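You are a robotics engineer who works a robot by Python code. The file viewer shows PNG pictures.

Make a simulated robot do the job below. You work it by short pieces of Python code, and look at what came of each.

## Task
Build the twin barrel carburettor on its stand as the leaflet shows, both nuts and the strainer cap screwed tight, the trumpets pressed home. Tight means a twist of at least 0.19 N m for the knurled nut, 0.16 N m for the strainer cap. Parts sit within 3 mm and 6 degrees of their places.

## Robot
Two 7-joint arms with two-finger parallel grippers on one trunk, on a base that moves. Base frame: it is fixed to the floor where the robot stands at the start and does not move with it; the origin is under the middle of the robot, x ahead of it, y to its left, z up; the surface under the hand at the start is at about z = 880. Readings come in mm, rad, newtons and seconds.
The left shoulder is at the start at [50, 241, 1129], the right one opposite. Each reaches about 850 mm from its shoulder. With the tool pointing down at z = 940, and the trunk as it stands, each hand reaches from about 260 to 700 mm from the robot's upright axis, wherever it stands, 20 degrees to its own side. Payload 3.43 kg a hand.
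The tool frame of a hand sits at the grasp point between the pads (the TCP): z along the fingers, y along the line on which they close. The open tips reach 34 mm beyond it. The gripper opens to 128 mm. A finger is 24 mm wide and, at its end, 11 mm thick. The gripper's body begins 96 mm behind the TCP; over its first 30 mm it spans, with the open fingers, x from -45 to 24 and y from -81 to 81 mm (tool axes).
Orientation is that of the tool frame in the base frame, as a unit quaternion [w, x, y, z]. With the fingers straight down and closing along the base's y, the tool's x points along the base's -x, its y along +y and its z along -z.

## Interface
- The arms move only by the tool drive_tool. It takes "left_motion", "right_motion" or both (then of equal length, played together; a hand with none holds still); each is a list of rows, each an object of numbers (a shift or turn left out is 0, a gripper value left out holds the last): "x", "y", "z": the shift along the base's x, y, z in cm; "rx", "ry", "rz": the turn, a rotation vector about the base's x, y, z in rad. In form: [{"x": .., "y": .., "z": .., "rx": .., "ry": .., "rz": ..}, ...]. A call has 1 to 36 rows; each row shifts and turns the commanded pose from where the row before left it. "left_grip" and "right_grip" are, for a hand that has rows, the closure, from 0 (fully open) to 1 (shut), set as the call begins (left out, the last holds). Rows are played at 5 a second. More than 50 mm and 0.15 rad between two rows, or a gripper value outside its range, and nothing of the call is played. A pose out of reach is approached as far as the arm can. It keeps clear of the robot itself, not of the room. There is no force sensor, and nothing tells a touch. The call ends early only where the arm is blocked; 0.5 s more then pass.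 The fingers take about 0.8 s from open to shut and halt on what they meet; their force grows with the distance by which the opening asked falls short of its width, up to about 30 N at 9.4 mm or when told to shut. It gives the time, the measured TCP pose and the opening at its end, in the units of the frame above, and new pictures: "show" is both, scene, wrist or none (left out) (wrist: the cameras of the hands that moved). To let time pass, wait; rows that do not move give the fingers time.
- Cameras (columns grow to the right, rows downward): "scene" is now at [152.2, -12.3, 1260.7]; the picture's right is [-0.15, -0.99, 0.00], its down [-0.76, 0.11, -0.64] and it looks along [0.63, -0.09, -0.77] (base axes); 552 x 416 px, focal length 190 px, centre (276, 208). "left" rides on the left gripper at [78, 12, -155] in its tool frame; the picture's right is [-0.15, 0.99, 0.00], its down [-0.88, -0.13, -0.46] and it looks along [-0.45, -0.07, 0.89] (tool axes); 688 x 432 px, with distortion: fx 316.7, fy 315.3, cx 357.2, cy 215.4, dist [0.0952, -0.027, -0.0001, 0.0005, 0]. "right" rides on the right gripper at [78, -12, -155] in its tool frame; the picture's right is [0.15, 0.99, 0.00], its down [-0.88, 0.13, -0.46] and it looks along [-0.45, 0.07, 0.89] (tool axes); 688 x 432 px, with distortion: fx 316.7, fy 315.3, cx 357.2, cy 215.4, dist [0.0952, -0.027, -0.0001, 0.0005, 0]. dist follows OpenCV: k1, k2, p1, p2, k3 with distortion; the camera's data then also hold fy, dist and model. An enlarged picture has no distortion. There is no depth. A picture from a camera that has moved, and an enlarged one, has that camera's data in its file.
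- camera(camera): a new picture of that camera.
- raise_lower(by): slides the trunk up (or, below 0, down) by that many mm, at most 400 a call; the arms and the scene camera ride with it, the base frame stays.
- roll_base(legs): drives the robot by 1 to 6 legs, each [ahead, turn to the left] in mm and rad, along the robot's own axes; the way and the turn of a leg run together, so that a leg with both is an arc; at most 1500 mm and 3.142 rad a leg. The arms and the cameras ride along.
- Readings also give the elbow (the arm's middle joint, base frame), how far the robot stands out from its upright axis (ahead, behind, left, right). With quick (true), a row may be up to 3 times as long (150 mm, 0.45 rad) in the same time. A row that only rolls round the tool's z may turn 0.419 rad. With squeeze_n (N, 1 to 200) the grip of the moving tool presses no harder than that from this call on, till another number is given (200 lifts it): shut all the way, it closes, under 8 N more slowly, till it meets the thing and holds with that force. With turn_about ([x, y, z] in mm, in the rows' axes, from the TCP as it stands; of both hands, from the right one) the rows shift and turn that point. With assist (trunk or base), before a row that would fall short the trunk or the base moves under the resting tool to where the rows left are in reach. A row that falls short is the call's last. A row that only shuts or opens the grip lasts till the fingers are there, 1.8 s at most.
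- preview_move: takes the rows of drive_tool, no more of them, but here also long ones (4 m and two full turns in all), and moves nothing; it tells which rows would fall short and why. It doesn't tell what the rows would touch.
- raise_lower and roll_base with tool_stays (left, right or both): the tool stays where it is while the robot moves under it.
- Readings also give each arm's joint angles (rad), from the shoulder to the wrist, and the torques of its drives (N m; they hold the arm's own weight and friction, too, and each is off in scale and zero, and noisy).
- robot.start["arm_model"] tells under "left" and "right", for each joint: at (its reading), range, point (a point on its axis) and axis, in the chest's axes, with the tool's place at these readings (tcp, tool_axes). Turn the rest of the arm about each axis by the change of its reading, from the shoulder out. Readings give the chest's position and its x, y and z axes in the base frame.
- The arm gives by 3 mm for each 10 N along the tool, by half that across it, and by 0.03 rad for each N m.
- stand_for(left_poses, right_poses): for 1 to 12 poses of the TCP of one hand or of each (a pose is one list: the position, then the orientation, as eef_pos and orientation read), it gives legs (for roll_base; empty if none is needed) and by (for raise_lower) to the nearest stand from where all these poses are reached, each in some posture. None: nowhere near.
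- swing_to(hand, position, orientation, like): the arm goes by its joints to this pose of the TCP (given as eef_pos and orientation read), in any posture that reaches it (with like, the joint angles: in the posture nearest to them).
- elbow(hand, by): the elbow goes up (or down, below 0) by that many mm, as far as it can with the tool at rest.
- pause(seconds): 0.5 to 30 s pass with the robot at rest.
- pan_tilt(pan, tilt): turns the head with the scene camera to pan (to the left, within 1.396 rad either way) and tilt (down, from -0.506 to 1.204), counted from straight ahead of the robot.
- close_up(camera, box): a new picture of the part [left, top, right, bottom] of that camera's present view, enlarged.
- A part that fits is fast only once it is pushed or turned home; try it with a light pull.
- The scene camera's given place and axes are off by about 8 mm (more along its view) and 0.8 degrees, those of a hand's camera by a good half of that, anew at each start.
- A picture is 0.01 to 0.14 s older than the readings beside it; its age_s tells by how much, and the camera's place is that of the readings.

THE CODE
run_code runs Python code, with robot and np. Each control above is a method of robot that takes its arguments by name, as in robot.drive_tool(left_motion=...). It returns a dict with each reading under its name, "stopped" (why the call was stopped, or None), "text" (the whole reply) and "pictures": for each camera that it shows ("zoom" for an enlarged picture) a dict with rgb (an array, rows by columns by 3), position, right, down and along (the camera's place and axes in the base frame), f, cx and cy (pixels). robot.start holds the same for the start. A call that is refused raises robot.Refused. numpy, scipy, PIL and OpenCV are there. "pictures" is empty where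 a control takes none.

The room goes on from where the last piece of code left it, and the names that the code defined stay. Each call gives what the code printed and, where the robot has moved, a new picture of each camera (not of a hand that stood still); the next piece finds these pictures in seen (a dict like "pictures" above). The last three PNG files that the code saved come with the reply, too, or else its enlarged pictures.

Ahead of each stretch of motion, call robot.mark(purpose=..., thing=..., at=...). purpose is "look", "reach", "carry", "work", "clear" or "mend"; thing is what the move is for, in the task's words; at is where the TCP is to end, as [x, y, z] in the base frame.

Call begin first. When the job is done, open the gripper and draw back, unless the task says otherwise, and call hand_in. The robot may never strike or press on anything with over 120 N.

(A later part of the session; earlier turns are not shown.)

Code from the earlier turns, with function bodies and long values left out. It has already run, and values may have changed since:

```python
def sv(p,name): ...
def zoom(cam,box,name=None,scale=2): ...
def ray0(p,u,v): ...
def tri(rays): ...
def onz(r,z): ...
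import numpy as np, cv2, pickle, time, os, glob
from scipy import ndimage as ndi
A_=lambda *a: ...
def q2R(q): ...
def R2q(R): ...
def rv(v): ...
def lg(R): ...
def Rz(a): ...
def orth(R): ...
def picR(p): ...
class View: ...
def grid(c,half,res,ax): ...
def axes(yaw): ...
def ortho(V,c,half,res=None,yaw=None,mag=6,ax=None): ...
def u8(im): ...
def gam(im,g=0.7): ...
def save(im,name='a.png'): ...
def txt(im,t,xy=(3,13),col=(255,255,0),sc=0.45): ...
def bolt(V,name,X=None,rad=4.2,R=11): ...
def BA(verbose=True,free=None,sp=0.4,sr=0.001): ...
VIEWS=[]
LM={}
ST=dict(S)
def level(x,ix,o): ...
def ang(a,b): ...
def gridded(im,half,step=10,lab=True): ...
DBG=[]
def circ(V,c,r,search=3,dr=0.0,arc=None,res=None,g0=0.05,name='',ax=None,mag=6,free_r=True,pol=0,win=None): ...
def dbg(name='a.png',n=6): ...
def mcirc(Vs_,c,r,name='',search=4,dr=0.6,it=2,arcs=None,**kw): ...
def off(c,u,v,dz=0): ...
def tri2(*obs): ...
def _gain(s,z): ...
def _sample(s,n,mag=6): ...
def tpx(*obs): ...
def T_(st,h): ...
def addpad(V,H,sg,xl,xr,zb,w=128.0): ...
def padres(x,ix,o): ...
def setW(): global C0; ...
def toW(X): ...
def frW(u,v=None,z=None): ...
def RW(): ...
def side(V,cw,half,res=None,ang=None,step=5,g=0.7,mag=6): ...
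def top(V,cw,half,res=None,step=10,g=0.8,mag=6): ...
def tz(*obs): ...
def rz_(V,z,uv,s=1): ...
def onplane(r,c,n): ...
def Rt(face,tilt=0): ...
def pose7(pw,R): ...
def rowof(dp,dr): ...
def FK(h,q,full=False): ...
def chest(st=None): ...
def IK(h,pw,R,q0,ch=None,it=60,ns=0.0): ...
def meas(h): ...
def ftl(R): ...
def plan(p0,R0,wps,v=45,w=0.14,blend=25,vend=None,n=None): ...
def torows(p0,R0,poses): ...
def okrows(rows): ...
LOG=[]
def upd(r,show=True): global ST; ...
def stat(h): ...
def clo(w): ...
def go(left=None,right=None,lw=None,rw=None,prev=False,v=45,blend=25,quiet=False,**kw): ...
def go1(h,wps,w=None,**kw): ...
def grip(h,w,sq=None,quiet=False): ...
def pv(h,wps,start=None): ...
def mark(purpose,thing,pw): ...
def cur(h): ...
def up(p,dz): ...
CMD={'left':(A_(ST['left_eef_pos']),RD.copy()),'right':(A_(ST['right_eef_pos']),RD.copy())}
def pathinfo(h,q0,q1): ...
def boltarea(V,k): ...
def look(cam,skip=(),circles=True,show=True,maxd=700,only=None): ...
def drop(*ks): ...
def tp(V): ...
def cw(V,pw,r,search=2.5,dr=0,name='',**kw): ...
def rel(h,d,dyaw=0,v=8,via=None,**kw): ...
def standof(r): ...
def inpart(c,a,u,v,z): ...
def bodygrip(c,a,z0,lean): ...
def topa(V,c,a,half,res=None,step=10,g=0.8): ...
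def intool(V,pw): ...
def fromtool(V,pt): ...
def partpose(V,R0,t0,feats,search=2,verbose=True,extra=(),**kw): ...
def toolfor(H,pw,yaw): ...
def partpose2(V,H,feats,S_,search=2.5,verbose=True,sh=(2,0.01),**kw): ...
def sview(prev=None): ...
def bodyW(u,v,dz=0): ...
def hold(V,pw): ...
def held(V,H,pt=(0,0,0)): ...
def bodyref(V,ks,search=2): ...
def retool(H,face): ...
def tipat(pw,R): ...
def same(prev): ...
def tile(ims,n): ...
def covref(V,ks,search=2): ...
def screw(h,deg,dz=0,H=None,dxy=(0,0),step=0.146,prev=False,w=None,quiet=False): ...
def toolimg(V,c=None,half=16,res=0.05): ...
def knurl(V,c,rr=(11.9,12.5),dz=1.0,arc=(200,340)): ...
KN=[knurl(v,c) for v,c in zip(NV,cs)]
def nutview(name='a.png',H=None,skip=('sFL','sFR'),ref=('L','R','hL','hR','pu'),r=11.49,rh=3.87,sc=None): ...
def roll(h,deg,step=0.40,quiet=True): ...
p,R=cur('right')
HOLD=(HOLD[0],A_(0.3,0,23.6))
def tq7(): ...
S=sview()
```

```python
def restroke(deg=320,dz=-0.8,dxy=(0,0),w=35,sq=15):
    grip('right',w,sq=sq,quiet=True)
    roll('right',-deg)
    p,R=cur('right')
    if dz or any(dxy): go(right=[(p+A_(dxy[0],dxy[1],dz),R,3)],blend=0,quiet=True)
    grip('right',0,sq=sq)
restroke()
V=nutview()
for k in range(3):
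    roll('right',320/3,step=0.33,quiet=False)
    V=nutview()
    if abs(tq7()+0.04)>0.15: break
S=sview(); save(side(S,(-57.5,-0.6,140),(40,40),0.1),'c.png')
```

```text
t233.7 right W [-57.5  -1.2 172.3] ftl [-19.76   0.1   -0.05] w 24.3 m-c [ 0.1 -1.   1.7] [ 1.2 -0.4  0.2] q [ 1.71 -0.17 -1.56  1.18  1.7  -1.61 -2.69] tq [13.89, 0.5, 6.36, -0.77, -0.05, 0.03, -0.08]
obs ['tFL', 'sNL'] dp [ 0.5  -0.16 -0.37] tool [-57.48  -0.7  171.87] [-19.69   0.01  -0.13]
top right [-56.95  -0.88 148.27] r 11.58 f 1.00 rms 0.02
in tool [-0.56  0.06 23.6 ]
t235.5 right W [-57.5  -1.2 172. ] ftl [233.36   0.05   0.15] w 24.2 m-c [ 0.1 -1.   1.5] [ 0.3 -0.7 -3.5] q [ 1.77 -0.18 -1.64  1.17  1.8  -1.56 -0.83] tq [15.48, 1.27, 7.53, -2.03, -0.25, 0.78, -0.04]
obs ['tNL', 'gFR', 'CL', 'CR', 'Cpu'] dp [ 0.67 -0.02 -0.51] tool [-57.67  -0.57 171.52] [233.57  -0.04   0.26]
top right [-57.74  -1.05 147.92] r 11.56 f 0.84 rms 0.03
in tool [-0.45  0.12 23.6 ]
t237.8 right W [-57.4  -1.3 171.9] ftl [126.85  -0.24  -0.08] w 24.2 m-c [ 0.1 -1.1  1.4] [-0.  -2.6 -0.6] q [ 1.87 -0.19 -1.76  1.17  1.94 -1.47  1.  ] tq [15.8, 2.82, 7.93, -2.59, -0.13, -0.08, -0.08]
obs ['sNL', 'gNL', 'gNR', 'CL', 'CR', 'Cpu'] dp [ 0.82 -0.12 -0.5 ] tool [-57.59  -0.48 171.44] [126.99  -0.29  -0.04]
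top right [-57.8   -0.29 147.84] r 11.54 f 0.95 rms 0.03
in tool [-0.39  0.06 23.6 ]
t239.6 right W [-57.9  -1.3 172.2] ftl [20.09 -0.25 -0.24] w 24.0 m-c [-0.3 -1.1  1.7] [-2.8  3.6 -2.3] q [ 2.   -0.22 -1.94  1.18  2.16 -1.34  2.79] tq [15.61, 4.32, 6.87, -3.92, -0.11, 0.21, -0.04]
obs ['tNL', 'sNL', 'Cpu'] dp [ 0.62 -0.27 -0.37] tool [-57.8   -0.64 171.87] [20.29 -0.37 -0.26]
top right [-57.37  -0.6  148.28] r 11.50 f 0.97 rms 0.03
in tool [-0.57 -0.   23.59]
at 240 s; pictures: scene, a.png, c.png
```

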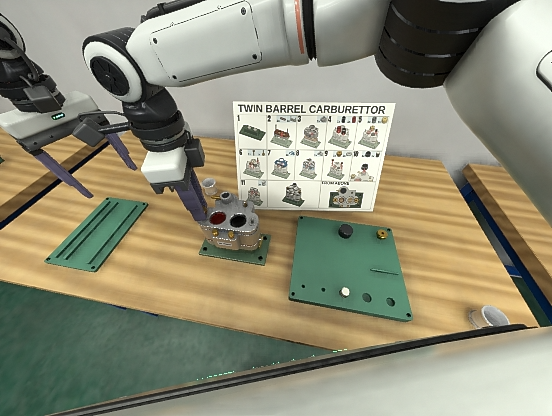

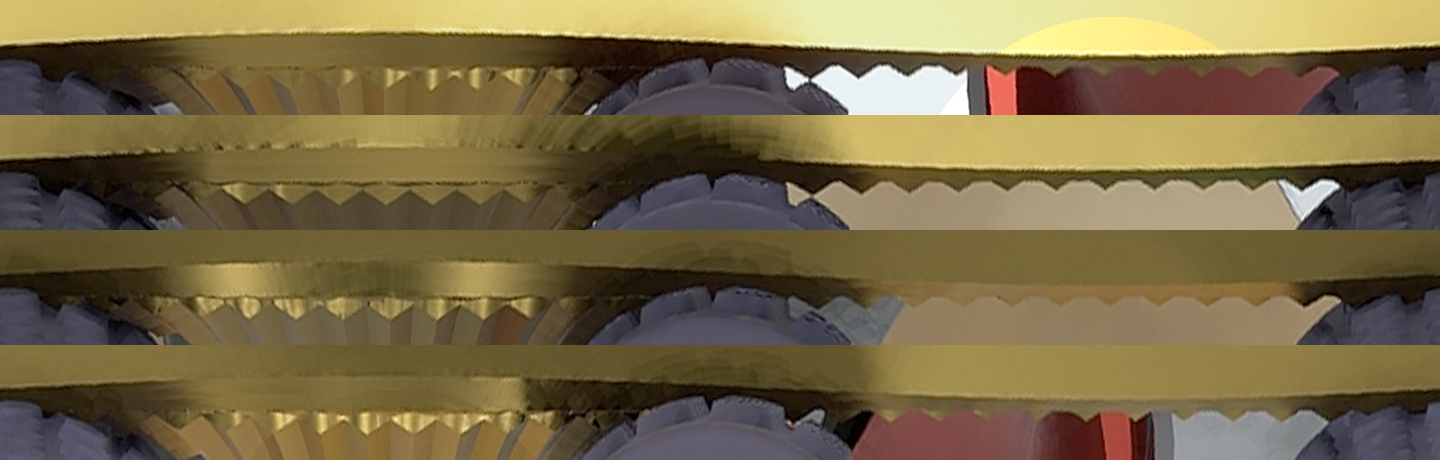

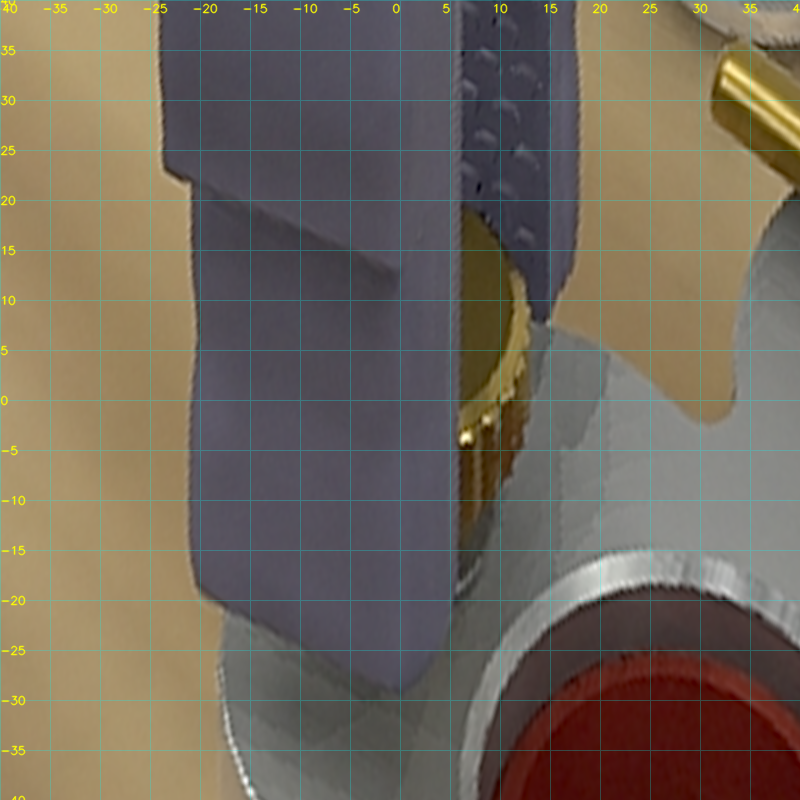

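```python
restroke(dz=-0.6)
V=nutview()
tot=0
for d in (120,50,50,50,50):
    roll('right',d,step=0.3,quiet=False); tot+=d
    V=nutview()
    if abs(tq7()+0.04)>0.13: break
print(tot)
S=sview(); save(side(S,(-57.5,-0.6,140),(40,40),0.1),'c.png'); save(np.vstack(KN[-6:]),'a.png')
```

```text
t246.0 right W [-57.5  -0.5 170.9] ftl [-20.02   0.    -0.26] w 24.0 m-c [ 0.1 -0.3  1. ] [-1.6  2.4 -4.3] q [ 1.71 -0.17 -1.56  1.18  1.7  -1.61 -2.68] tq [14.08, 0.23, 6.51, -1.21, -0.08, 0.0, -0.05]
obs ['tFL', 'sNL'] dp [-0.33 -0.12  0.45] tool [-57.29  -0.74 171.4 ] [-19.9   -0.06  -0.25]
top right [-57.18  -0.85 147.8 ] r 11.55 f 1.00 rms 0.02
in tool [-0.17  0.03 23.6 ]
t248.0 right W [-57.8  -0.7 170.6] ftl [220.14  -0.19  -0.13] w 24.0 m-c [-0.2 -0.5  0.7] [ 6.4 -0.1 -1.4] q [ 1.79 -0.18 -1.65  1.18  1.81 -1.55 -0.6 ] tq [13.05, 0.43, 6.33, -1.64, 0.01, -0.09, 0.03]
obs ['tNL', 'gFR', 'CL', 'CR', 'Cpu'] dp [-0.28 -0.02  0.16] tool [-57.65  -0.92 170.8 ] [220.42  -0.13  -0.1 ]
top right [-57.73  -1.01 147.2 ] r 11.55 f 0.98 rms 0.03
in tool [-0.18  0.05 23.6 ]
t249.0 right W [-57.4  -0.3 170.2] ftl [169.97  -0.06  -0.1 ] w 24.0 m-c [ 0.1 -0.2  0.3] [ 4.1 -0.3 -4.3] q [ 1.82 -0.18 -1.7   1.18  1.86 -1.51  0.26] tq [15.11, 2.24, 7.19, -2.09, -0.11, 0.02, -0.01]
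obs ['CL', 'CR', 'Cpu'] dp [-0.28  0.36  0.38] tool [-57.7   -0.73 170.62] [170.27  -0.08  -0.15]
top right [-57.84  -0.69 147.02] r 11.54 f 0.97 rms 0.02
in tool [-0.18  0.05 23.6 ]
t250.2 right W [-57.5  -0.3 170.1] ftl [119.93  -0.13  -0.1 ] w 24.0 m-c [ 0.1 -0.1  0.2] [ 1.6 -1.7 -5.1] q [ 1.87 -0.19 -1.77  1.18  1.94 -1.46  1.12] tq [14.4, 1.59, 6.93, -1.84, 0.51, 0.08, 0.0]
obs ['sNR', 'sNL', 'gNR', 'gFR', 'CL', 'CR', 'Cpu'] dp [-0.23  0.23  0.52] tool [-57.62  -0.56 170.66] [120.05  -0.26  -0.05]
top right [-57.68  -0.52 147.07] r 11.53 f 0.97 rms 0.03
in tool [-0.16  0.05 23.6 ]
t251.2 right W [-57.4  -0.2 170. ] ftl [69.79 -0.25 -0.33] w 24.0 m-c [ 0.2 -0.   0.1] [-3.4 -3.  -7.6] q [ 1.93 -0.2  -1.84  1.17  2.04 -1.41  1.97] tq [14.26, 1.52, 6.63, -2.39, 0.56, -0.04, -0.05]
obs ['tFL', 'tNL', 'sNR', 'gFR', 'CR', 'Cpu'] dp [-0.4   0.35  0.53] tool [-57.6   -0.72 170.56] [70.   -0.17 -0.17]
top right [-57.54  -0.61 146.96] r 11.54 f 0.91 rms 0.03
in tool [-0.2   0.06 23.6 ]
t252.2 right W [-57.3  -0.3 169.9] ftl [19.93 -0.16 -0.16] w 24.0 m-c [ 0.3 -0.1 -0. ] [-1.   2.7 -5.1] q [ 1.99 -0.22 -1.93  1.18  2.14 -1.34  2.81] tq [14.21, 1.66, 6.61, -2.92, 0.56, -0.07, -0.01]
obs ['tNL', 'sNL', 'Cpu'] dp [-0.42  0.19  0.43] tool [-57.32  -0.76 170.36] [20.18 -0.18 -0.15]
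top right [-57.18  -0.7  146.76] r 11.53 f 0.98 rms 0.02
in tool [-0.23  0.07 23.6 ]
320
at 252 s; pictures: scene, c.png, a.png
```

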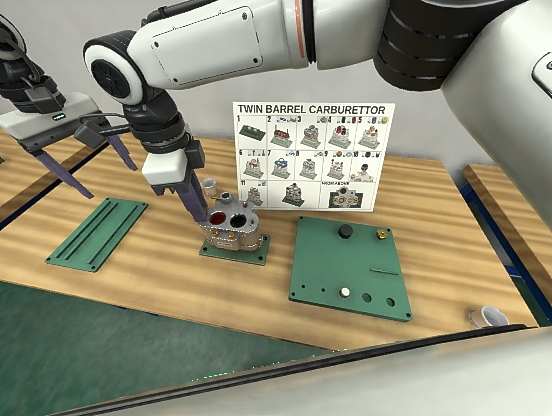

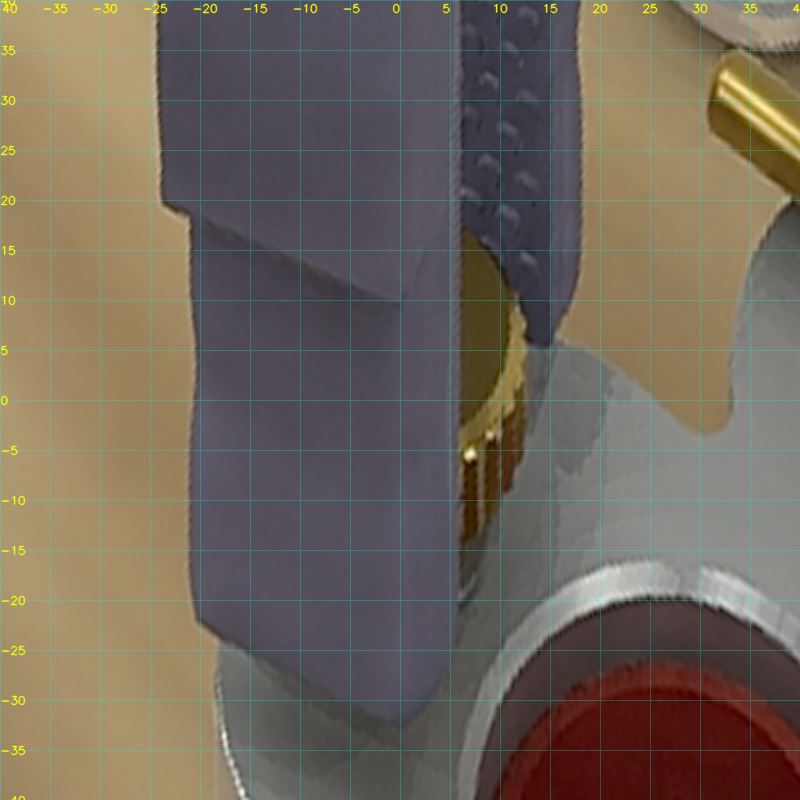

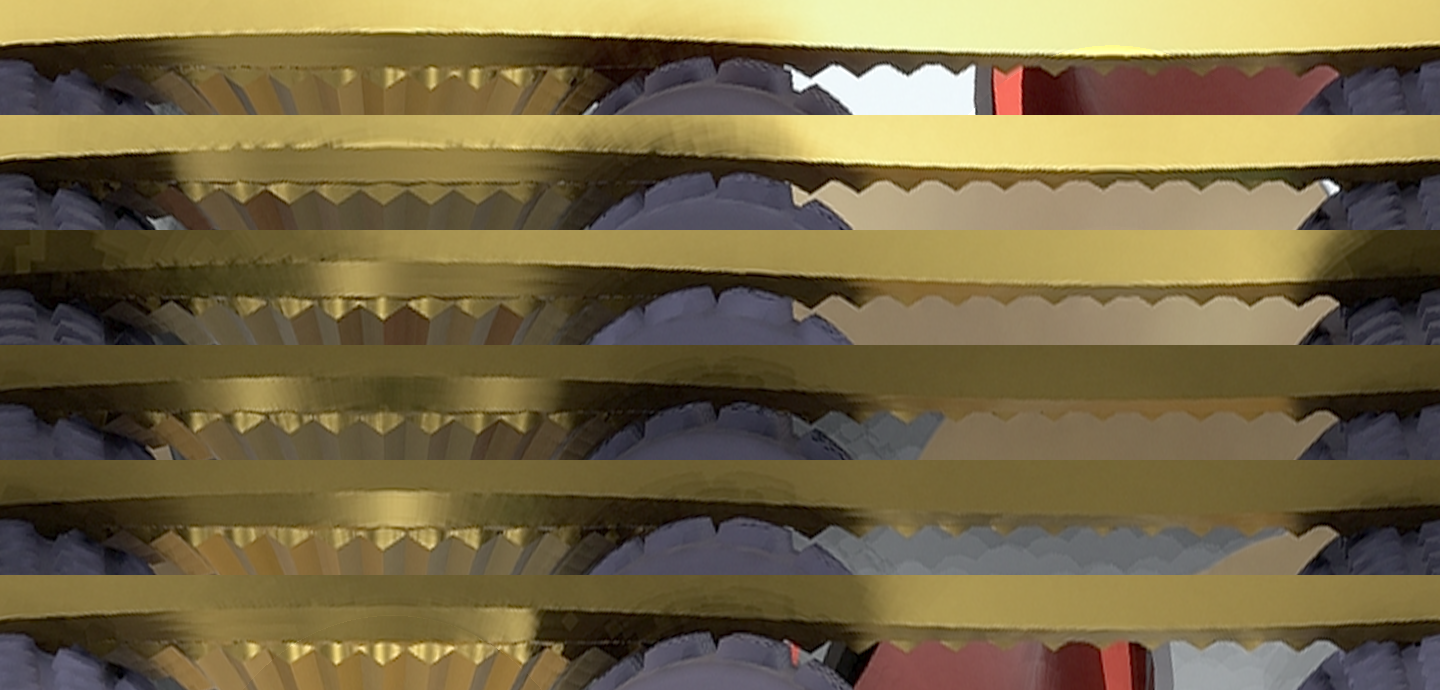

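```python
restroke(deg=280,dz=0)
V=nutview()
tot=0
for d in (50,50,45,45,45,45):
    roll('right',d,step=0.3,quiet=False); tot+=d
    V=nutview()
    if abs(tq7()+0.04)>0.13: break
print(tot)
S=sview(); save(side(S,(-57.5,-0.6,140),(40,40),0.1),'c.png'); save(np.vstack(KN[-7:]),'a.png')
```

```text
t257.3 right W [-57.7  -1.4 172.6] ftl [-59.72   0.     0.  ] w 23.7 m-c [-0.1 -1.2  2.7] [2.6 1.  0.9] q [ 1.74 -0.17 -1.58  1.18  1.74 -1.59 -1.99] tq [13.89, 0.36, 6.77, -1.21, -0.02, 0.24, -0.04]
obs ['sNL', 'CR', 'Cpu'] dp [ 0.32 -0.16 -0.83] tool [-57.69  -1.05 171.79] [-59.67  -0.07   0.12]
top right [-57.88  -0.71 148.19] r 11.47 f 0.96 rms 0.03
in tool [ 0.37 -0.04 23.6 ]
t258.3 right W [-57.8  -1.4 172.5] ftl [-110.36   -0.11   -0.04] w 23.9 m-c [-0.2 -1.2  2.6] [  4.6   1.  -10.2] q [ 1.76 -0.18 -1.62  1.18  1.78 -1.57 -1.11] tq [14.17, 0.41, 6.64, -1.64, -0.1, 0.68, -0.02]
obs ['tNL', 'gNR', 'gFR', 'CL', 'CR', 'Cpu'] dp [ 0.28 -0.32 -1.25] tool [-57.61  -1.07 171.27] [-110.15   -0.05    0.03]
top right [-57.44  -0.71 147.67] r 11.46 f 0.94 rms 0.03
in tool [ 0.38  0.02 23.6 ]
t259.4 right W [-57.9  -1.5 172.4] ftl [199.93  -0.    -0.16] w 23.9 m-c [-0.3 -1.3  2.5] [ 5.2  1.9 -5.1] q [ 1.8  -0.18 -1.67  1.18  1.84 -1.53 -0.25] tq [12.74, 0.29, 6.38, -1.12, 0.56, -0.02, 0.0]
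obs ['gFR', 'CL', 'CR'] dp [ 0.51 -0.3  -0.9 ] tool [-57.8   -0.87 171.51] [200.05  -0.13  -0.03]
top right [-57.39  -0.7  147.91] r 11.48 f 1.00 rms 0.03
in tool [ 0.39 -0.01 23.6 ]
t260.4 right W [-58.   -1.4 172.2] ftl [154.95  -0.2   -0.17] w 23.9 m-c [-0.4 -1.2  2.3] [ 3.8 -3.3 -4.8] q [ 1.83 -0.18 -1.71  1.18  1.88 -1.5   0.52] tq [13.79, 0.9, 6.2, -1.22, 0.49, 0.02, 0.0]
obs ['gNR', 'CL', 'CR', 'Cpu'] dp [ 0.57 -0.42 -1.04] tool [-57.74  -0.68 171.17] [155.18  -0.1   -0.02]
top right [-57.33  -0.82 147.57] r 11.47 f 0.99 rms 0.03
in tool [ 0.39 -0.03 23.6 ]
t261.4 right W [-57.9  -1.2 172.1] ftl [110.06  -0.12  -0.11] w 23.8 m-c [-0.3 -1.   2.2] [ 1.4 -1.6 -2.9] q [ 1.88 -0.19 -1.77  1.18  1.95 -1.46  1.29] tq [14.06, 1.73, 6.99, -1.71, 0.69, -0.05, 0.06]
obs ['sNR', 'sNL', 'gNR', 'gFL', 'gFR', 'CL', 'CR', 'Cpu'] dp [ 0.36 -0.52 -1.18] tool [-57.51  -0.71 170.93] [110.15  -0.16  -0.  ]
top right [-57.36  -1.07 147.33] r 11.46 f 0.94 rms 0.03
in tool [ 0.32 -0.01 23.6 ]
t262.6 right W [-57.5  -2.7 171. ] ftl [64.89 -0.53 -0.21] w 24.0 m-c [ 0.1 -2.5  1.1] [-7.4  1.5 -5.8] q [ 1.92 -0.2  -1.84  1.17  2.03 -1.41  2.05] tq [13.28, 2.75, 5.28, -2.93, -0.05, -0.39, -0.1]
obs ['tFL', 'tFR', 'tNL', 'gFR', 'CR'] dp [0.65 0.43 0.31] tool [-58.12  -2.18 171.32] [65.12 -0.49 -0.17]
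top right [-57.65  -1.43 147.72] r 11.44 f 0.95 rms 0.03
in tool [-1.08 -0.04 23.59]
t268.5 right W [-57.6  -1.  171.5] ftl [20.42 -0.24 -0.08] w 24.1 m-c [-0.  -0.9  1.6] [-0.2  4.5  3.3] q [ 1.98 -0.22 -1.91  1.18  2.12 -1.36  2.81] tq [12.86, 2.1, 5.44, -3.75, -0.06, 0.01, 0.18]
obs ['tNL', 'sNL', 'Cpu'] dp [-0.15  0.33  0.2 ] tool [-57.9   -1.27 171.7 ] [20.43 -0.22  0.02]
top right [-57.8   -1.25 148.1 ] r 11.43 f 0.97 rms 0.02
in tool [-0.19 -0.03 23.6 ]
280
at 273 s; pictures: scene, c.png, a.png
```

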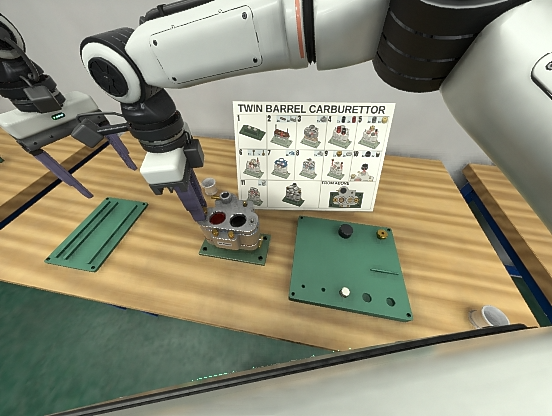

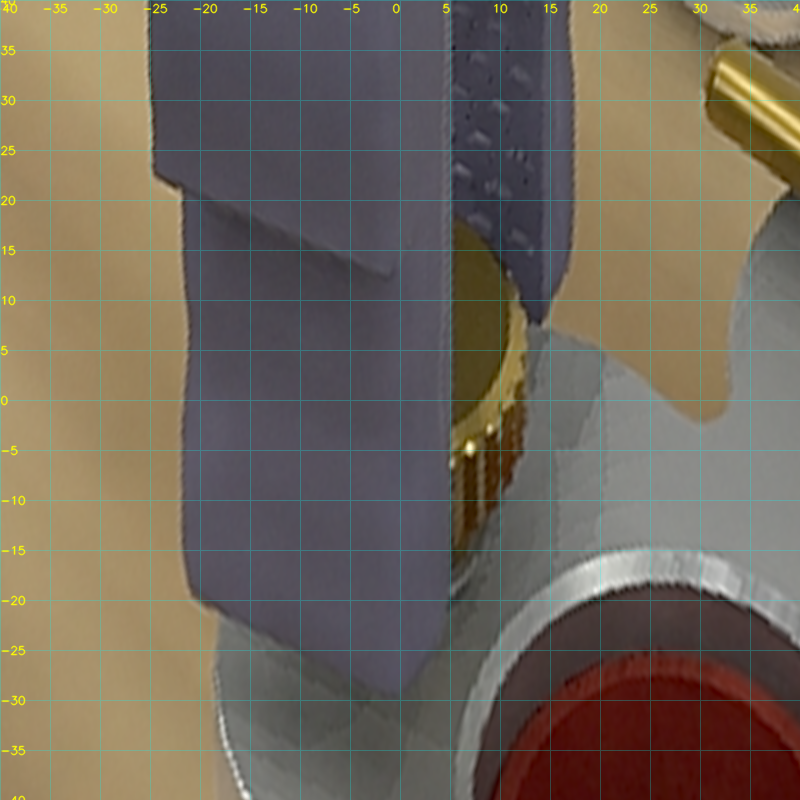

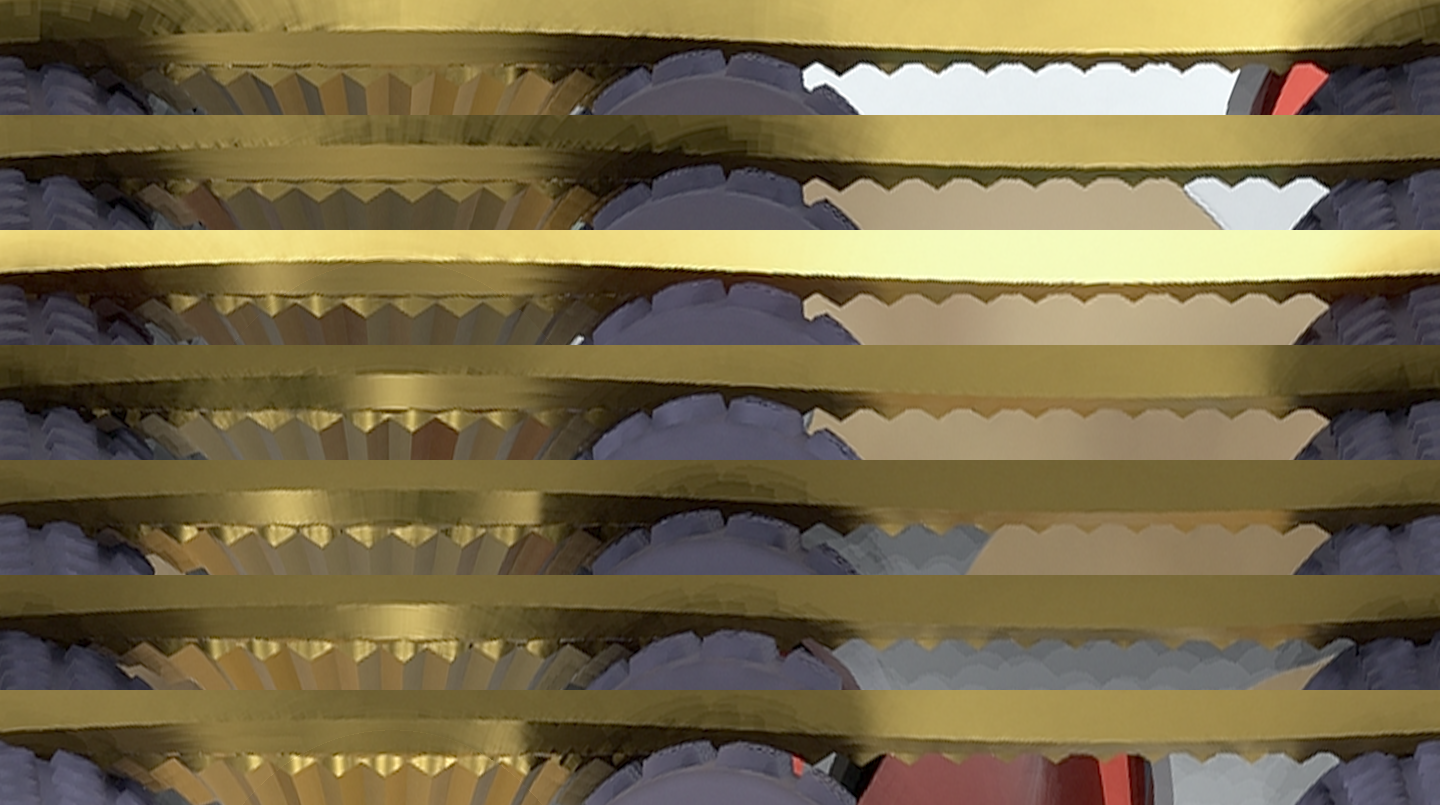

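```python
def phase(im,x0=900,x1=1260):
    a=im.astype(float)[72:80,x0:x1].mean(0); x=np.arange(x0,x1)
    # depth of the tooth edge per column
    g=np.abs(np.diff(ndi.gaussian_filter(im.astype(float),(1,1,0)),axis=0)).sum(-1)[60:84,x0:x1]; y=(g**3*np.arange(24)[:,None]).sum(0)/(g**3).sum(0)
    z=((y-y.mean())*np.exp(-2j*np.pi*x/45)).sum(); return (-np.angle(z)/2/np.pi*11.25)%11.25, abs(z)/len(x)
rv_=[v for v in VIEWS if v.cam=='right'][-7:]
for v,k in zip(rv_,KN[-7:]):
    ph,a=phase(k); f=ftl(tp(v)[1])[0]; print(v.id,round(f,2),'ph %.2f amp %.2f'%(ph,a),'world+ %.2f world- %.2f'%((f+ph)%11.25,(f-ph)%11.25))
print(ST['t'],ST['text'])
r=robot.camera(camera='right'); print(r['text'][:1500])
```

```text
146 -59.67 ph 0.88 amp 0.81 world+ 8.70 world- 6.95
147 -110.15 ph 0.86 amp 0.85 world+ 3.21 world- 1.49
148 200.05 ph 0.97 amp 0.87 world+ 9.78 world- 7.83
149 155.18 ph 0.94 amp 0.87 world+ 9.88 world- 7.99
150 110.15 ph 1.71 amp 0.90 world+ 10.61 world- 7.18
151 65.12 ph 9.60 amp 0.81 world+ 7.22 world- 10.52
152 20.43 ph 6.23 amp 0.86 world+ 4.16 world- 2.96
268.5 t: 268.5
left_eef_pos: [612.0, 335.6, 1069.9]
left_orientation: [-0.002, -0.435, 0.9, 0.002]
left_grip_width: 99.8
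left_joint angles: [2.009, 0.757, -2.059, 1.267, -1.218, 1.506, -1.822]
left_joint torques: [10.02, -4.09, 5.83, -0.93, 0.02, -0.05, 0.07]
left_elbow: [331.4, 440.6, 1317.9]
right_eef_pos: [494.0, 120.6, 1051.4]
right_orientation: [-0.002, 0.697, 0.717, 0.001]
right_grip_width: 24.1
right_joint angles: [1.979, -0.218, -1.913, 1.176, 2.121, -1.358, 2.806]
right_joint torques: [12.86, 2.1, 5.44, -3.75, -0.06, 0.01, 0.18]
right_elbow: [390.2, -156.8, 1341.3]
right joints allow a turn about the tool's z of: [0.175, -5.76]
trunk travel left (down, up): [-399.0, 2.0]
robot x, y, heading: [63.1, -0.9, -0.0]
stands out: [616.0, 280.0, 511.0, 302.0]
chest position: [61.5, -1.2, 1226.4]
chest axes: [[1.0, 0.0, -0.0002], [0.0, 1.0, 0.0001], [0.0002, -0.0001, 1.0]]
head pan, tilt: [-0.148, 0.883]
taken
at 276 s; pictures: none, as the robot has not moved
```

```python
grip('right',0,sq=30)
V=nutview(); print('phase',phase(KN[-1]))
roll('right',8,step=0.05,quiet=False)
V=nutview(); print('phase',phase(KN[-1]))
```

```text
t279.8 right W [-57.8  -1.1 171.6] ftl [20.01 -0.09 -0.4 ] w 23.4 m-c [-0.2 -0.9  1.7] [-4.6 -0.  -3.7] q [ 1.98 -0.22 -1.91  1.17  2.12 -1.36  2.81] tq [13.64, 2.1, 5.45, -3.02, 0.04, -0.07, -0.03]
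obs ['tNL', 'sNL', 'Cpu'] dp [ 0.24  0.41 -0.67] tool [-58.3   -0.99 170.92] [20.13 -0.11 -0.33]
top right [-57.99  -1.08 147.32] r 11.43 f 0.95 rms 0.03
in tool [-0.31 -0.06 23.6 ]
phase (np.float64(5.168905299500974), np.float64(0.9034976053053635))
t285.0 right W [-57.7  -0.9 171.6] ftl [12.47 -0.23 -0.26] w 23.4 m-c [-0.1 -0.8  1.7] [-2.6  4.   4.3] q [ 1.99 -0.22 -1.92  1.18  2.13 -1.35  2.94] tq [13.88, 2.86, 4.49, -2.9, -0.01, -0.53, 0.14]
obs ['tNL', 'sNL', 'Cpu'] dp [-0.26  0.69 -0.49] tool [-58.26  -1.39 171.07] [12.5  -0.23 -0.13]
top right [-58.12  -1.47 147.48] r 11.44 f 0.93 rms 0.03
in tool [-0.21 -0.06 23.6 ]
phase (np.float64(5.681351810401996), np.float64(0.9858674739370866))
at 287 s; pictures: scene, right, a.png
```

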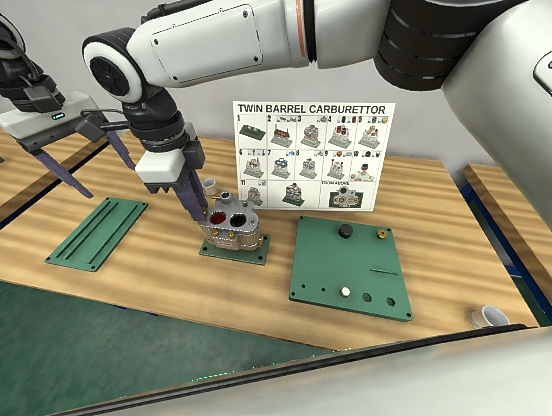

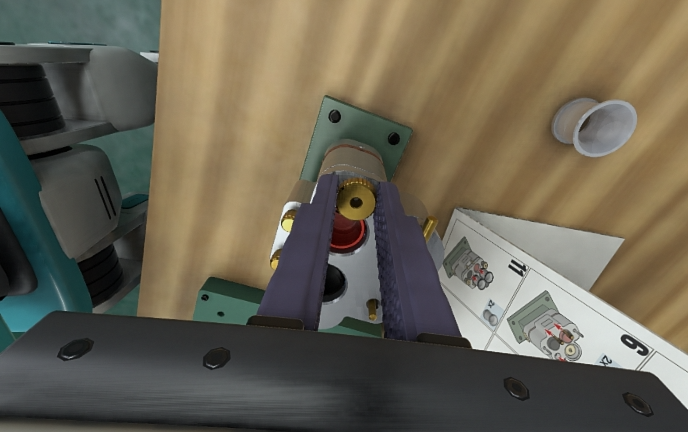

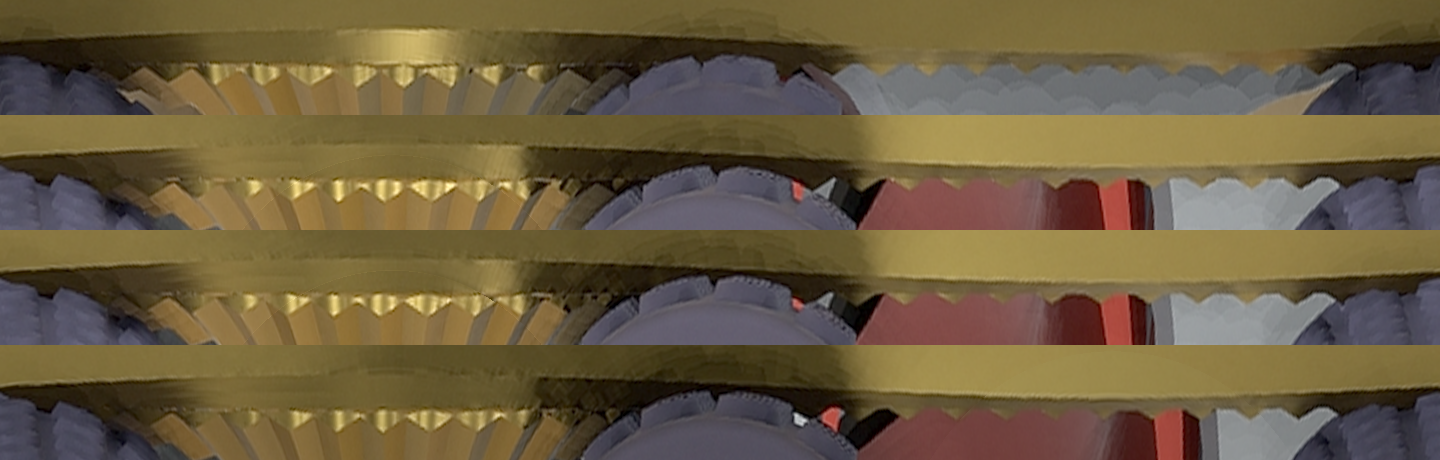

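```python
S2=look('scene',circles=False,maxd=900); print(list(S2.obs))
save(tile(S2.ims,6),'b.png')
covref(S2,['L','R','hR','pu']); dbg('c.png')
for k,(n,s) in S2.obs.items():
    o,d=S2.ray(n); X=LM[k]; t=(X[2]-o[2])/d[2]; print(k,(toW(o+d*t)-toW(X)).round(2))
S2.use=False
Sold=VIEWS[128]
save(tile([top(Sold,(0,0,126.4),100,0.25),top(S2,(0,0,126.4),100,0.25),top(Sold,(0,0,6),110,0.275),top(S2,(0,0,6),110,0.275)],2),'a.png')
```

```text
['tFL', 'tFR', 'tNL', 'tNR', 'sNR', 'sNL', 'sFR', 'gNL', 'gNR', 'gFL', 'gFR']
tFL [ 0.01 -0.04  0.  ]
tFR [-0.03 -0.05  0.  ]
tNL [-0.01 -0.02  0.  ]
tNR [-0.06  0.02  0.  ]
sNR [-0.03 -0.02  0.  ]
sNL [ 0.02 -0.03  0.  ]
sFR [ 0.02 -0.06  0.  ]
gNL [-0.02 -0.03  0.  ]
gNR [ 0.08 -0.03  0.  ]
gFL [-0.06 -0.14  0.  ]
gFR [-0.13 -0.08  0.  ]
CL [-0.12 -0.09  0.  ]
Cpu [-0.54  0.56  0.  ]
at 291 s; pictures: b.png, c.png, a.png
```

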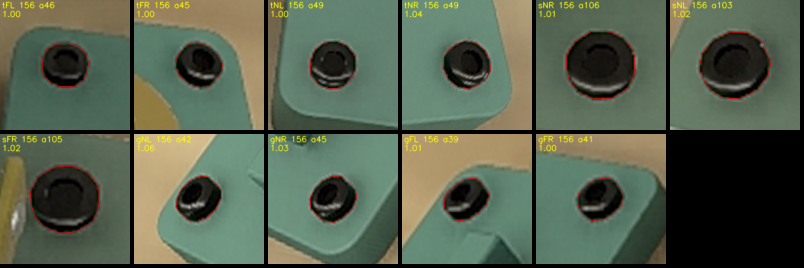

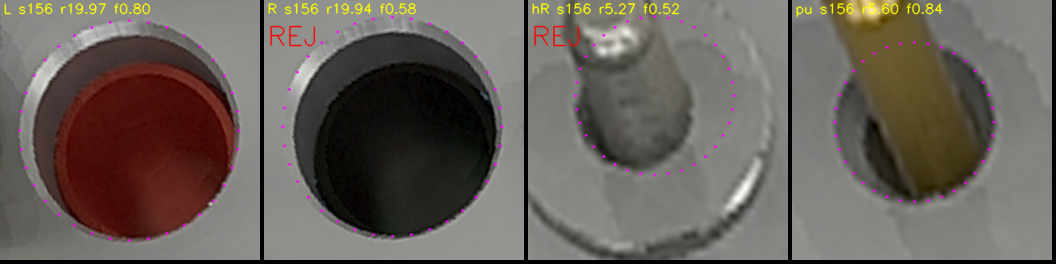

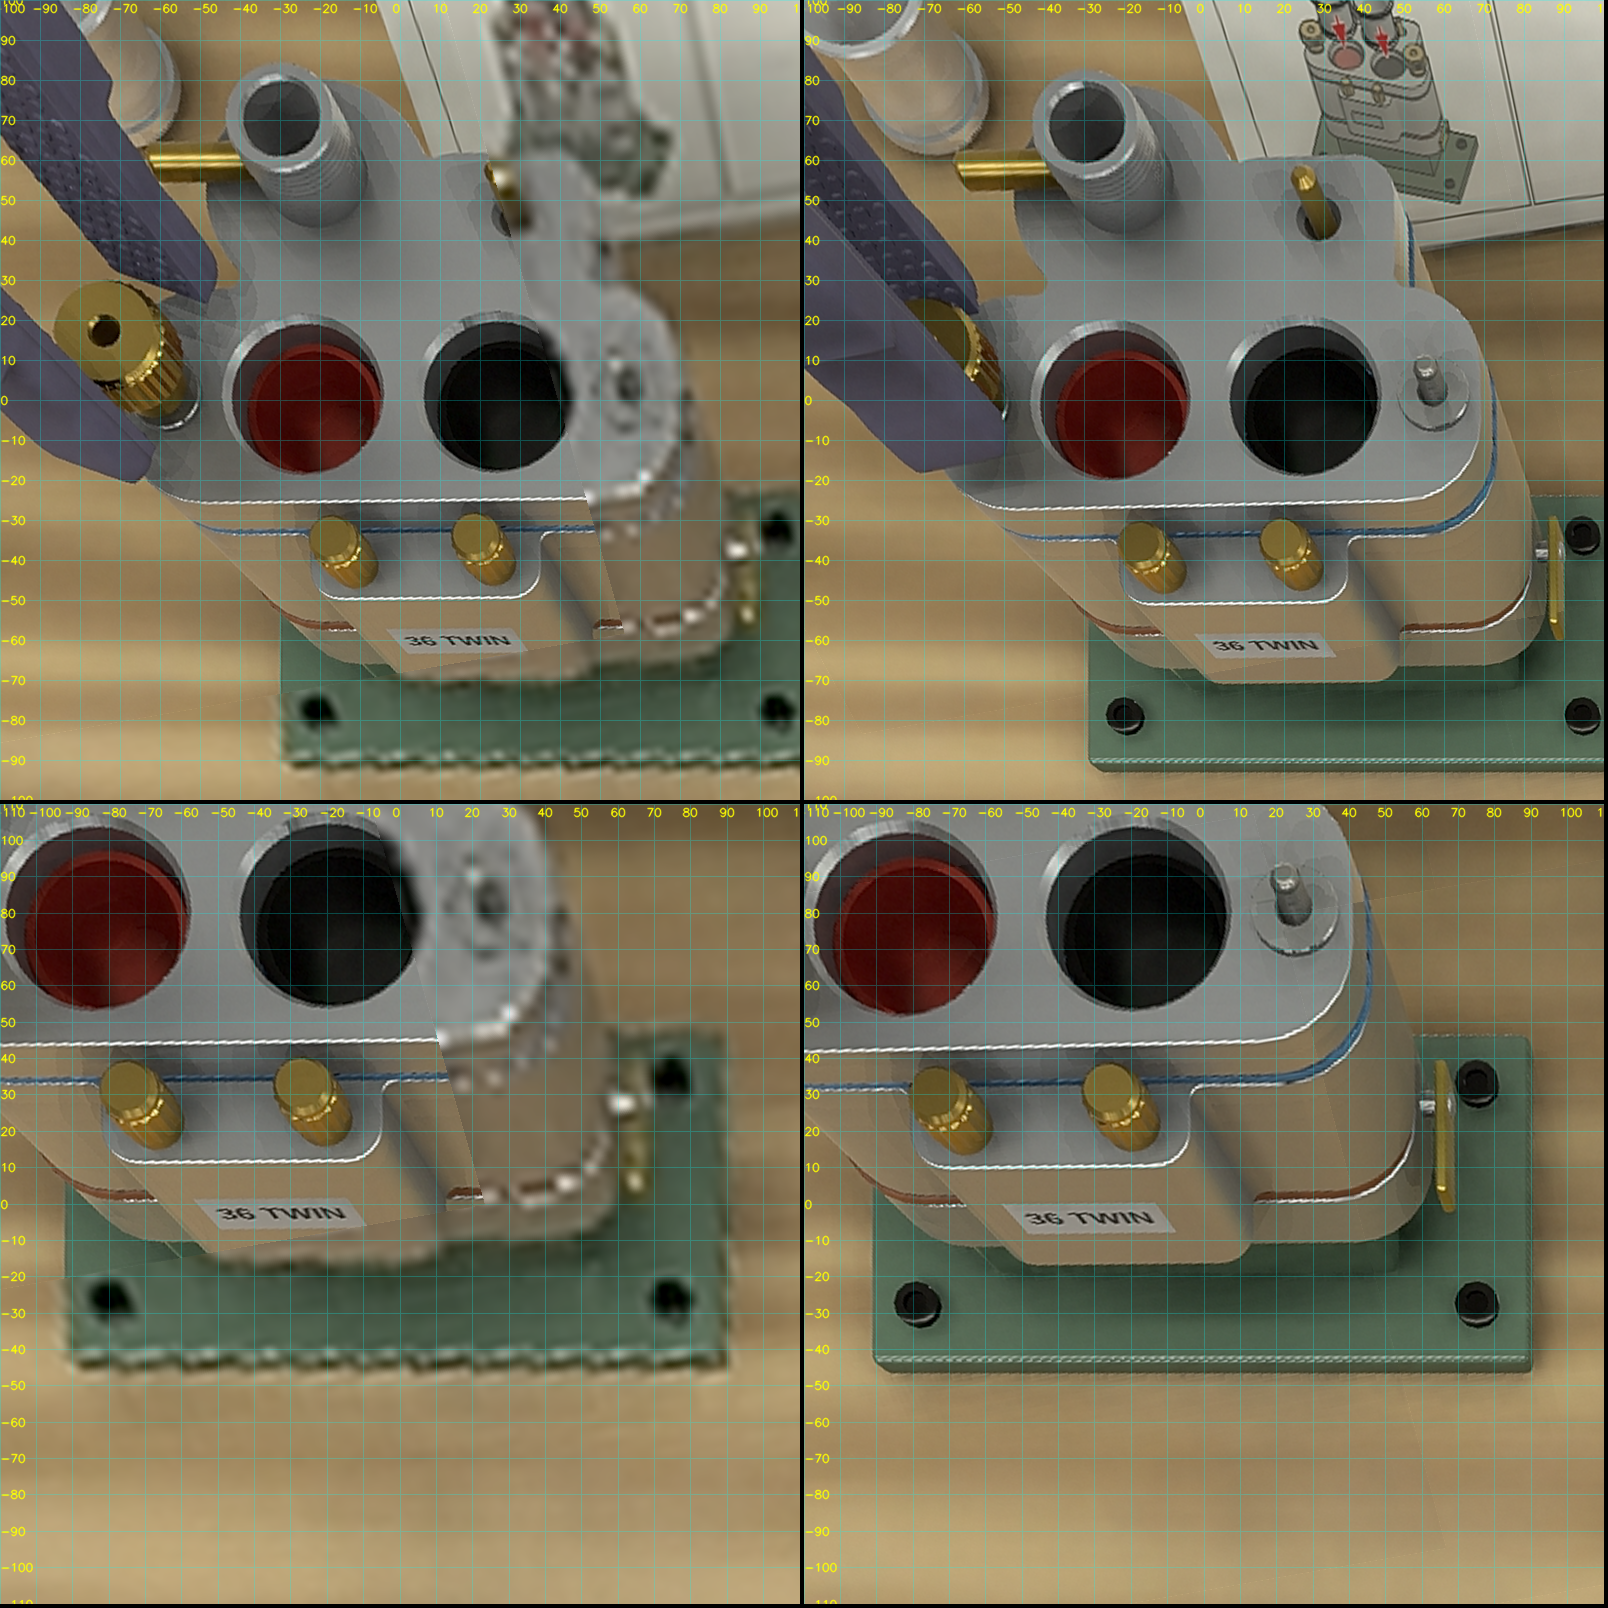

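```python
def nv(r=11.49,H=None,name=None):
    V=look('right',circles=False,skip=['sFL','sFR']); BA(False); setW()
    pn=held(V,H or HOLD); c,rr,f,rms=circ(V,frW(pn),r,2.5,0.4); c=toW(c); ct=intool(V,c); DBG.clear(); KN.append(knurl(V,ct))
    print('   face %.2f'%ftl(tp(V)[1])[0],'nut',c.round(2),'r %.2f'%rr,'tool',ct.round(2),'phase %.2f amp %.2f'%phase(KN[-1]),'tq7',tq7(),'w',ST['right_grip_width'])
    return V
for v in VIEWS[150:]:
    for k in ('CL','CR','Cpu'): v.obs.pop(k,None)
restroke(deg=110,dz=0,sq=30)
V=nv()
ph0=phase(KN[-1])[0]
for k in range(3):
    roll('right',17,step=0.1,quiet=False)
    V=nv(); ph=phase(KN[-1])[0]; d=(ph-ph0+5.625)%11.25-5.625; ph0=ph
    if abs(d)>2.5 or tq7()>0.33: break
save(np.vstack(KN[-5:]),'a.png')
```

```text
t297.2 right W [-57.1  -1.1 171.9] ftl [121.77  -0.23   0.03] w 23.6 m-c [ 0.5 -1.   2. ] [-1.  -0.7 -8. ] q [ 1.85 -0.18 -1.75  1.18  1.92 -1.47  1.09] tq [13.59, 2.06, 6.11, -1.99, -0.06, 0.02, -0.04]
   face 121.86 nut [-57.11  -1.54 148.07] r 11.41 tool [ 0.52 -0.05 23.6 ] phase 1.66 amp 0.81 tq7 -0.04 w 23.6
t302.5 right W [-57.2  -1.4 172. ] ftl [104.9   -0.34  -0.13] w 23.7 m-c [ 0.4 -1.2  2.1] [-2.6 -2.7 -5.7] q [ 1.86 -0.19 -1.76  1.17  1.94 -1.47  1.38] tq [14.1, 1.53, 6.08, -2.79, -0.08, -0.16, -0.01]
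   face 104.85 nut [-57.31  -1.43 147.94] r 11.41 tool [ 0.16 -0.06 23.6 ] phase 5.98 amp 1.08 tq7 -0.01 w 23.7
at 306 s; pictures: scene, right, a.png
```

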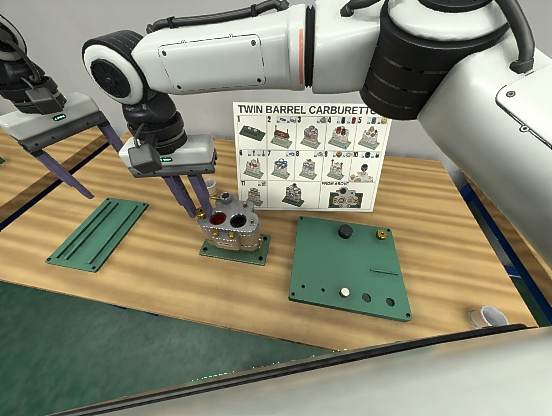

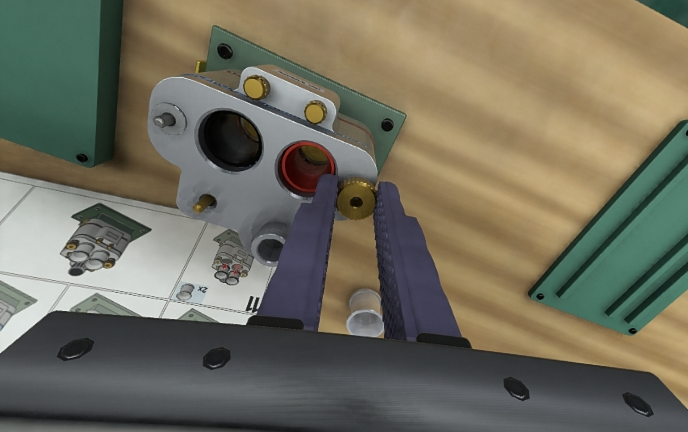

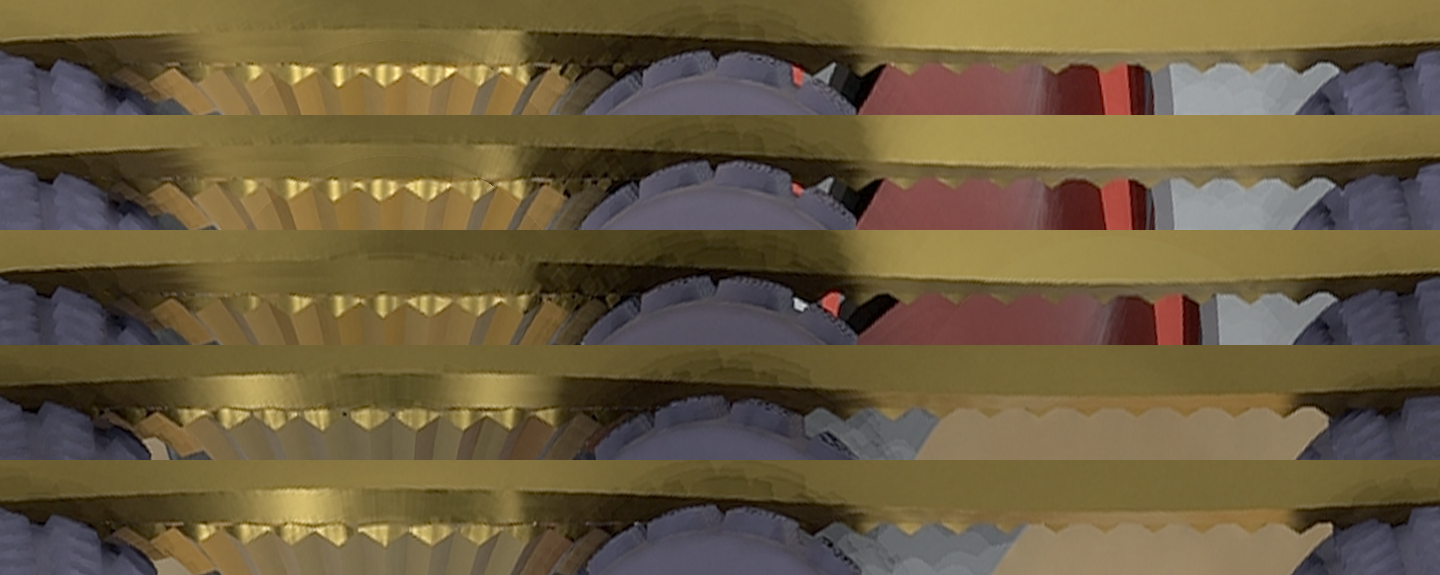

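```python
for k in range(2):
    roll('right',9,step=0.08,quiet=False)
    V=nv(); print('   world',(ftl(tp(V)[1])[0]+phase(KN[-1])[0])%11.25)
save(np.vstack(KN[-5:]),'a.png')
```

```text
t310.0 right W [-57.3  -1.5 172. ] ftl [96.17 -0.53 -0.4 ] w 23.6 m-c [ 0.3 -1.4  2.1] [-5.9 -7.  -1. ] q [ 1.88 -0.2  -1.79  1.16  1.97 -1.45  1.52] tq [14.02, 2.5, 5.9, -2.26, -0.04, -0.05, 0.06]
   face 96.21 nut [-57.33  -1.5  148.26] r 11.40 tool [ 0.1  -0.06 23.6 ] phase 10.67 amp 0.68 tq7 0.06 w 23.6
   world 5.6299611217825
t315.1 right W [-57.2  -1.6 171.9] ftl [87.36 -0.34 -0.06] w 23.6 m-c [ 0.5 -1.4  2. ] [-3.4  0.2  2.5] q [ 1.89 -0.19 -1.79  1.17  1.98 -1.44  1.68] tq [13.95, 1.86, 5.84, -3.14, 0.12, -0.19, 0.14]
   face 87.34 nut [-57.48  -1.57 148.09] r 11.42 tool [ 0.03 -0.06 23.6 ] phase 11.12 amp 0.85 tq7 0.14 w 23.6
   world 8.462061615737213
at 318 s; pictures: scene, right, a.png
```

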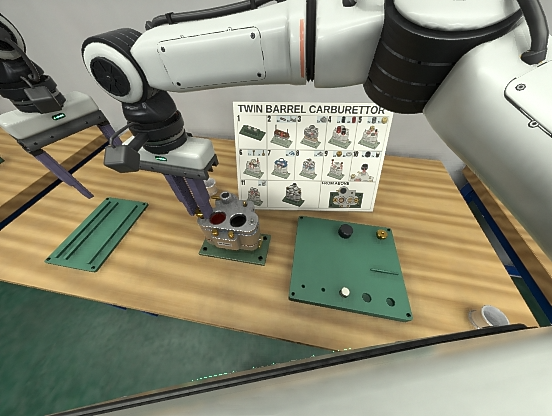

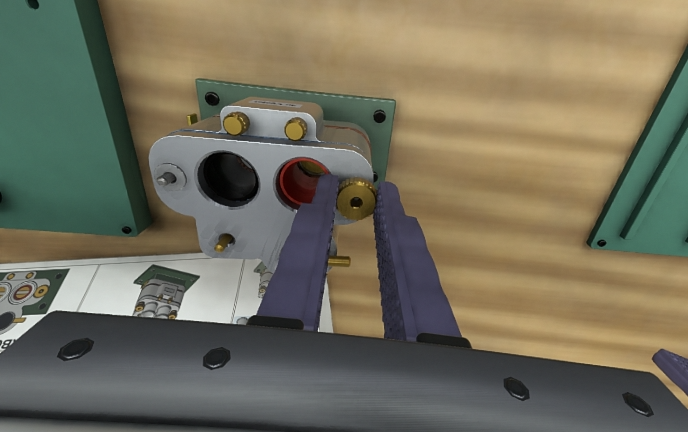

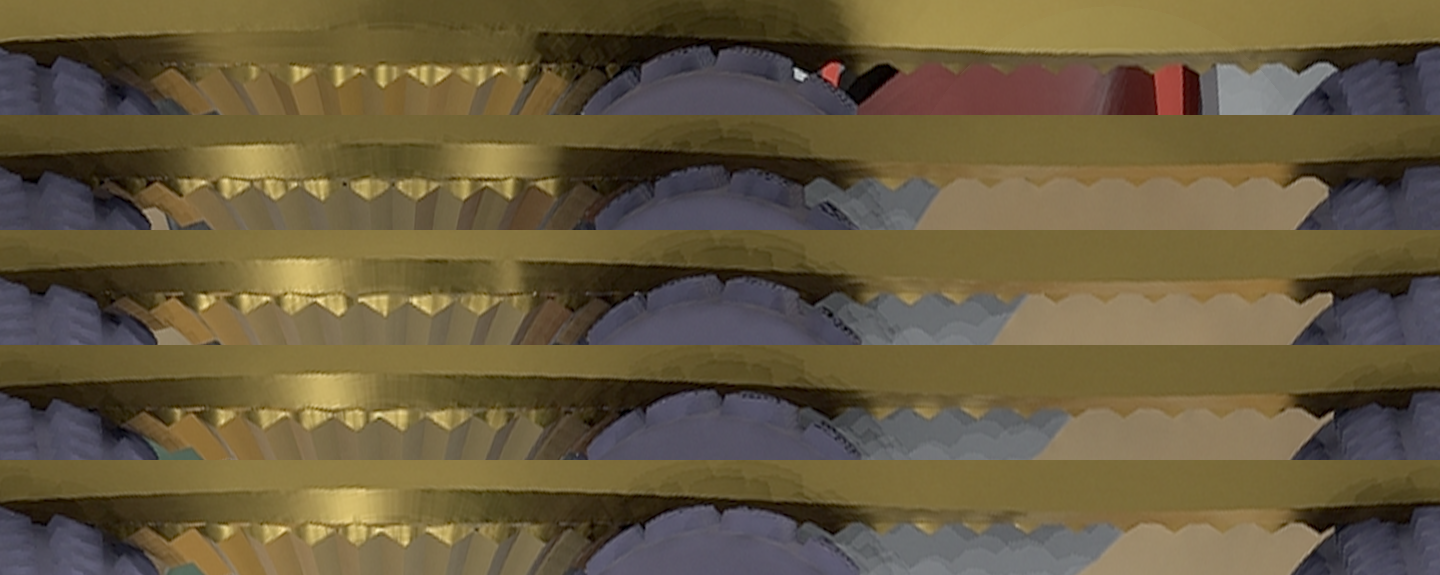

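```python
rv_=[v for v in VIEWS if v.cam=='right'][-8:]
ims=[]
for v in rv_:
    c,rr,f,rms=circ(v,frW(held(v,HOLD)),11.49,2.5,0.4); DBG.clear()
    im=ortho(v,c,14,0.06,mag=6); L=np.log(im.mean(-1)+10); hp=ndi.gaussian_filter(L,1.2)-ndi.gaussian_filter(L,8)
    ims.append(txt(u8(np.repeat((128+hp*2500)[...,None],3,-1)),'%d f%.0f'%(v.id,ftl(tp(v)[1])[0])))
save(tile(ims,4),'a.png')
save(np.vstack([cv2.resize(k[30:115,200:620],None,fx=3,fy=2.2,interpolation=cv2.INTER_CUBIC) for k in KN[-8:]]),'b.png')
```

```text
at 318 s; pictures: a.png, b.png
```

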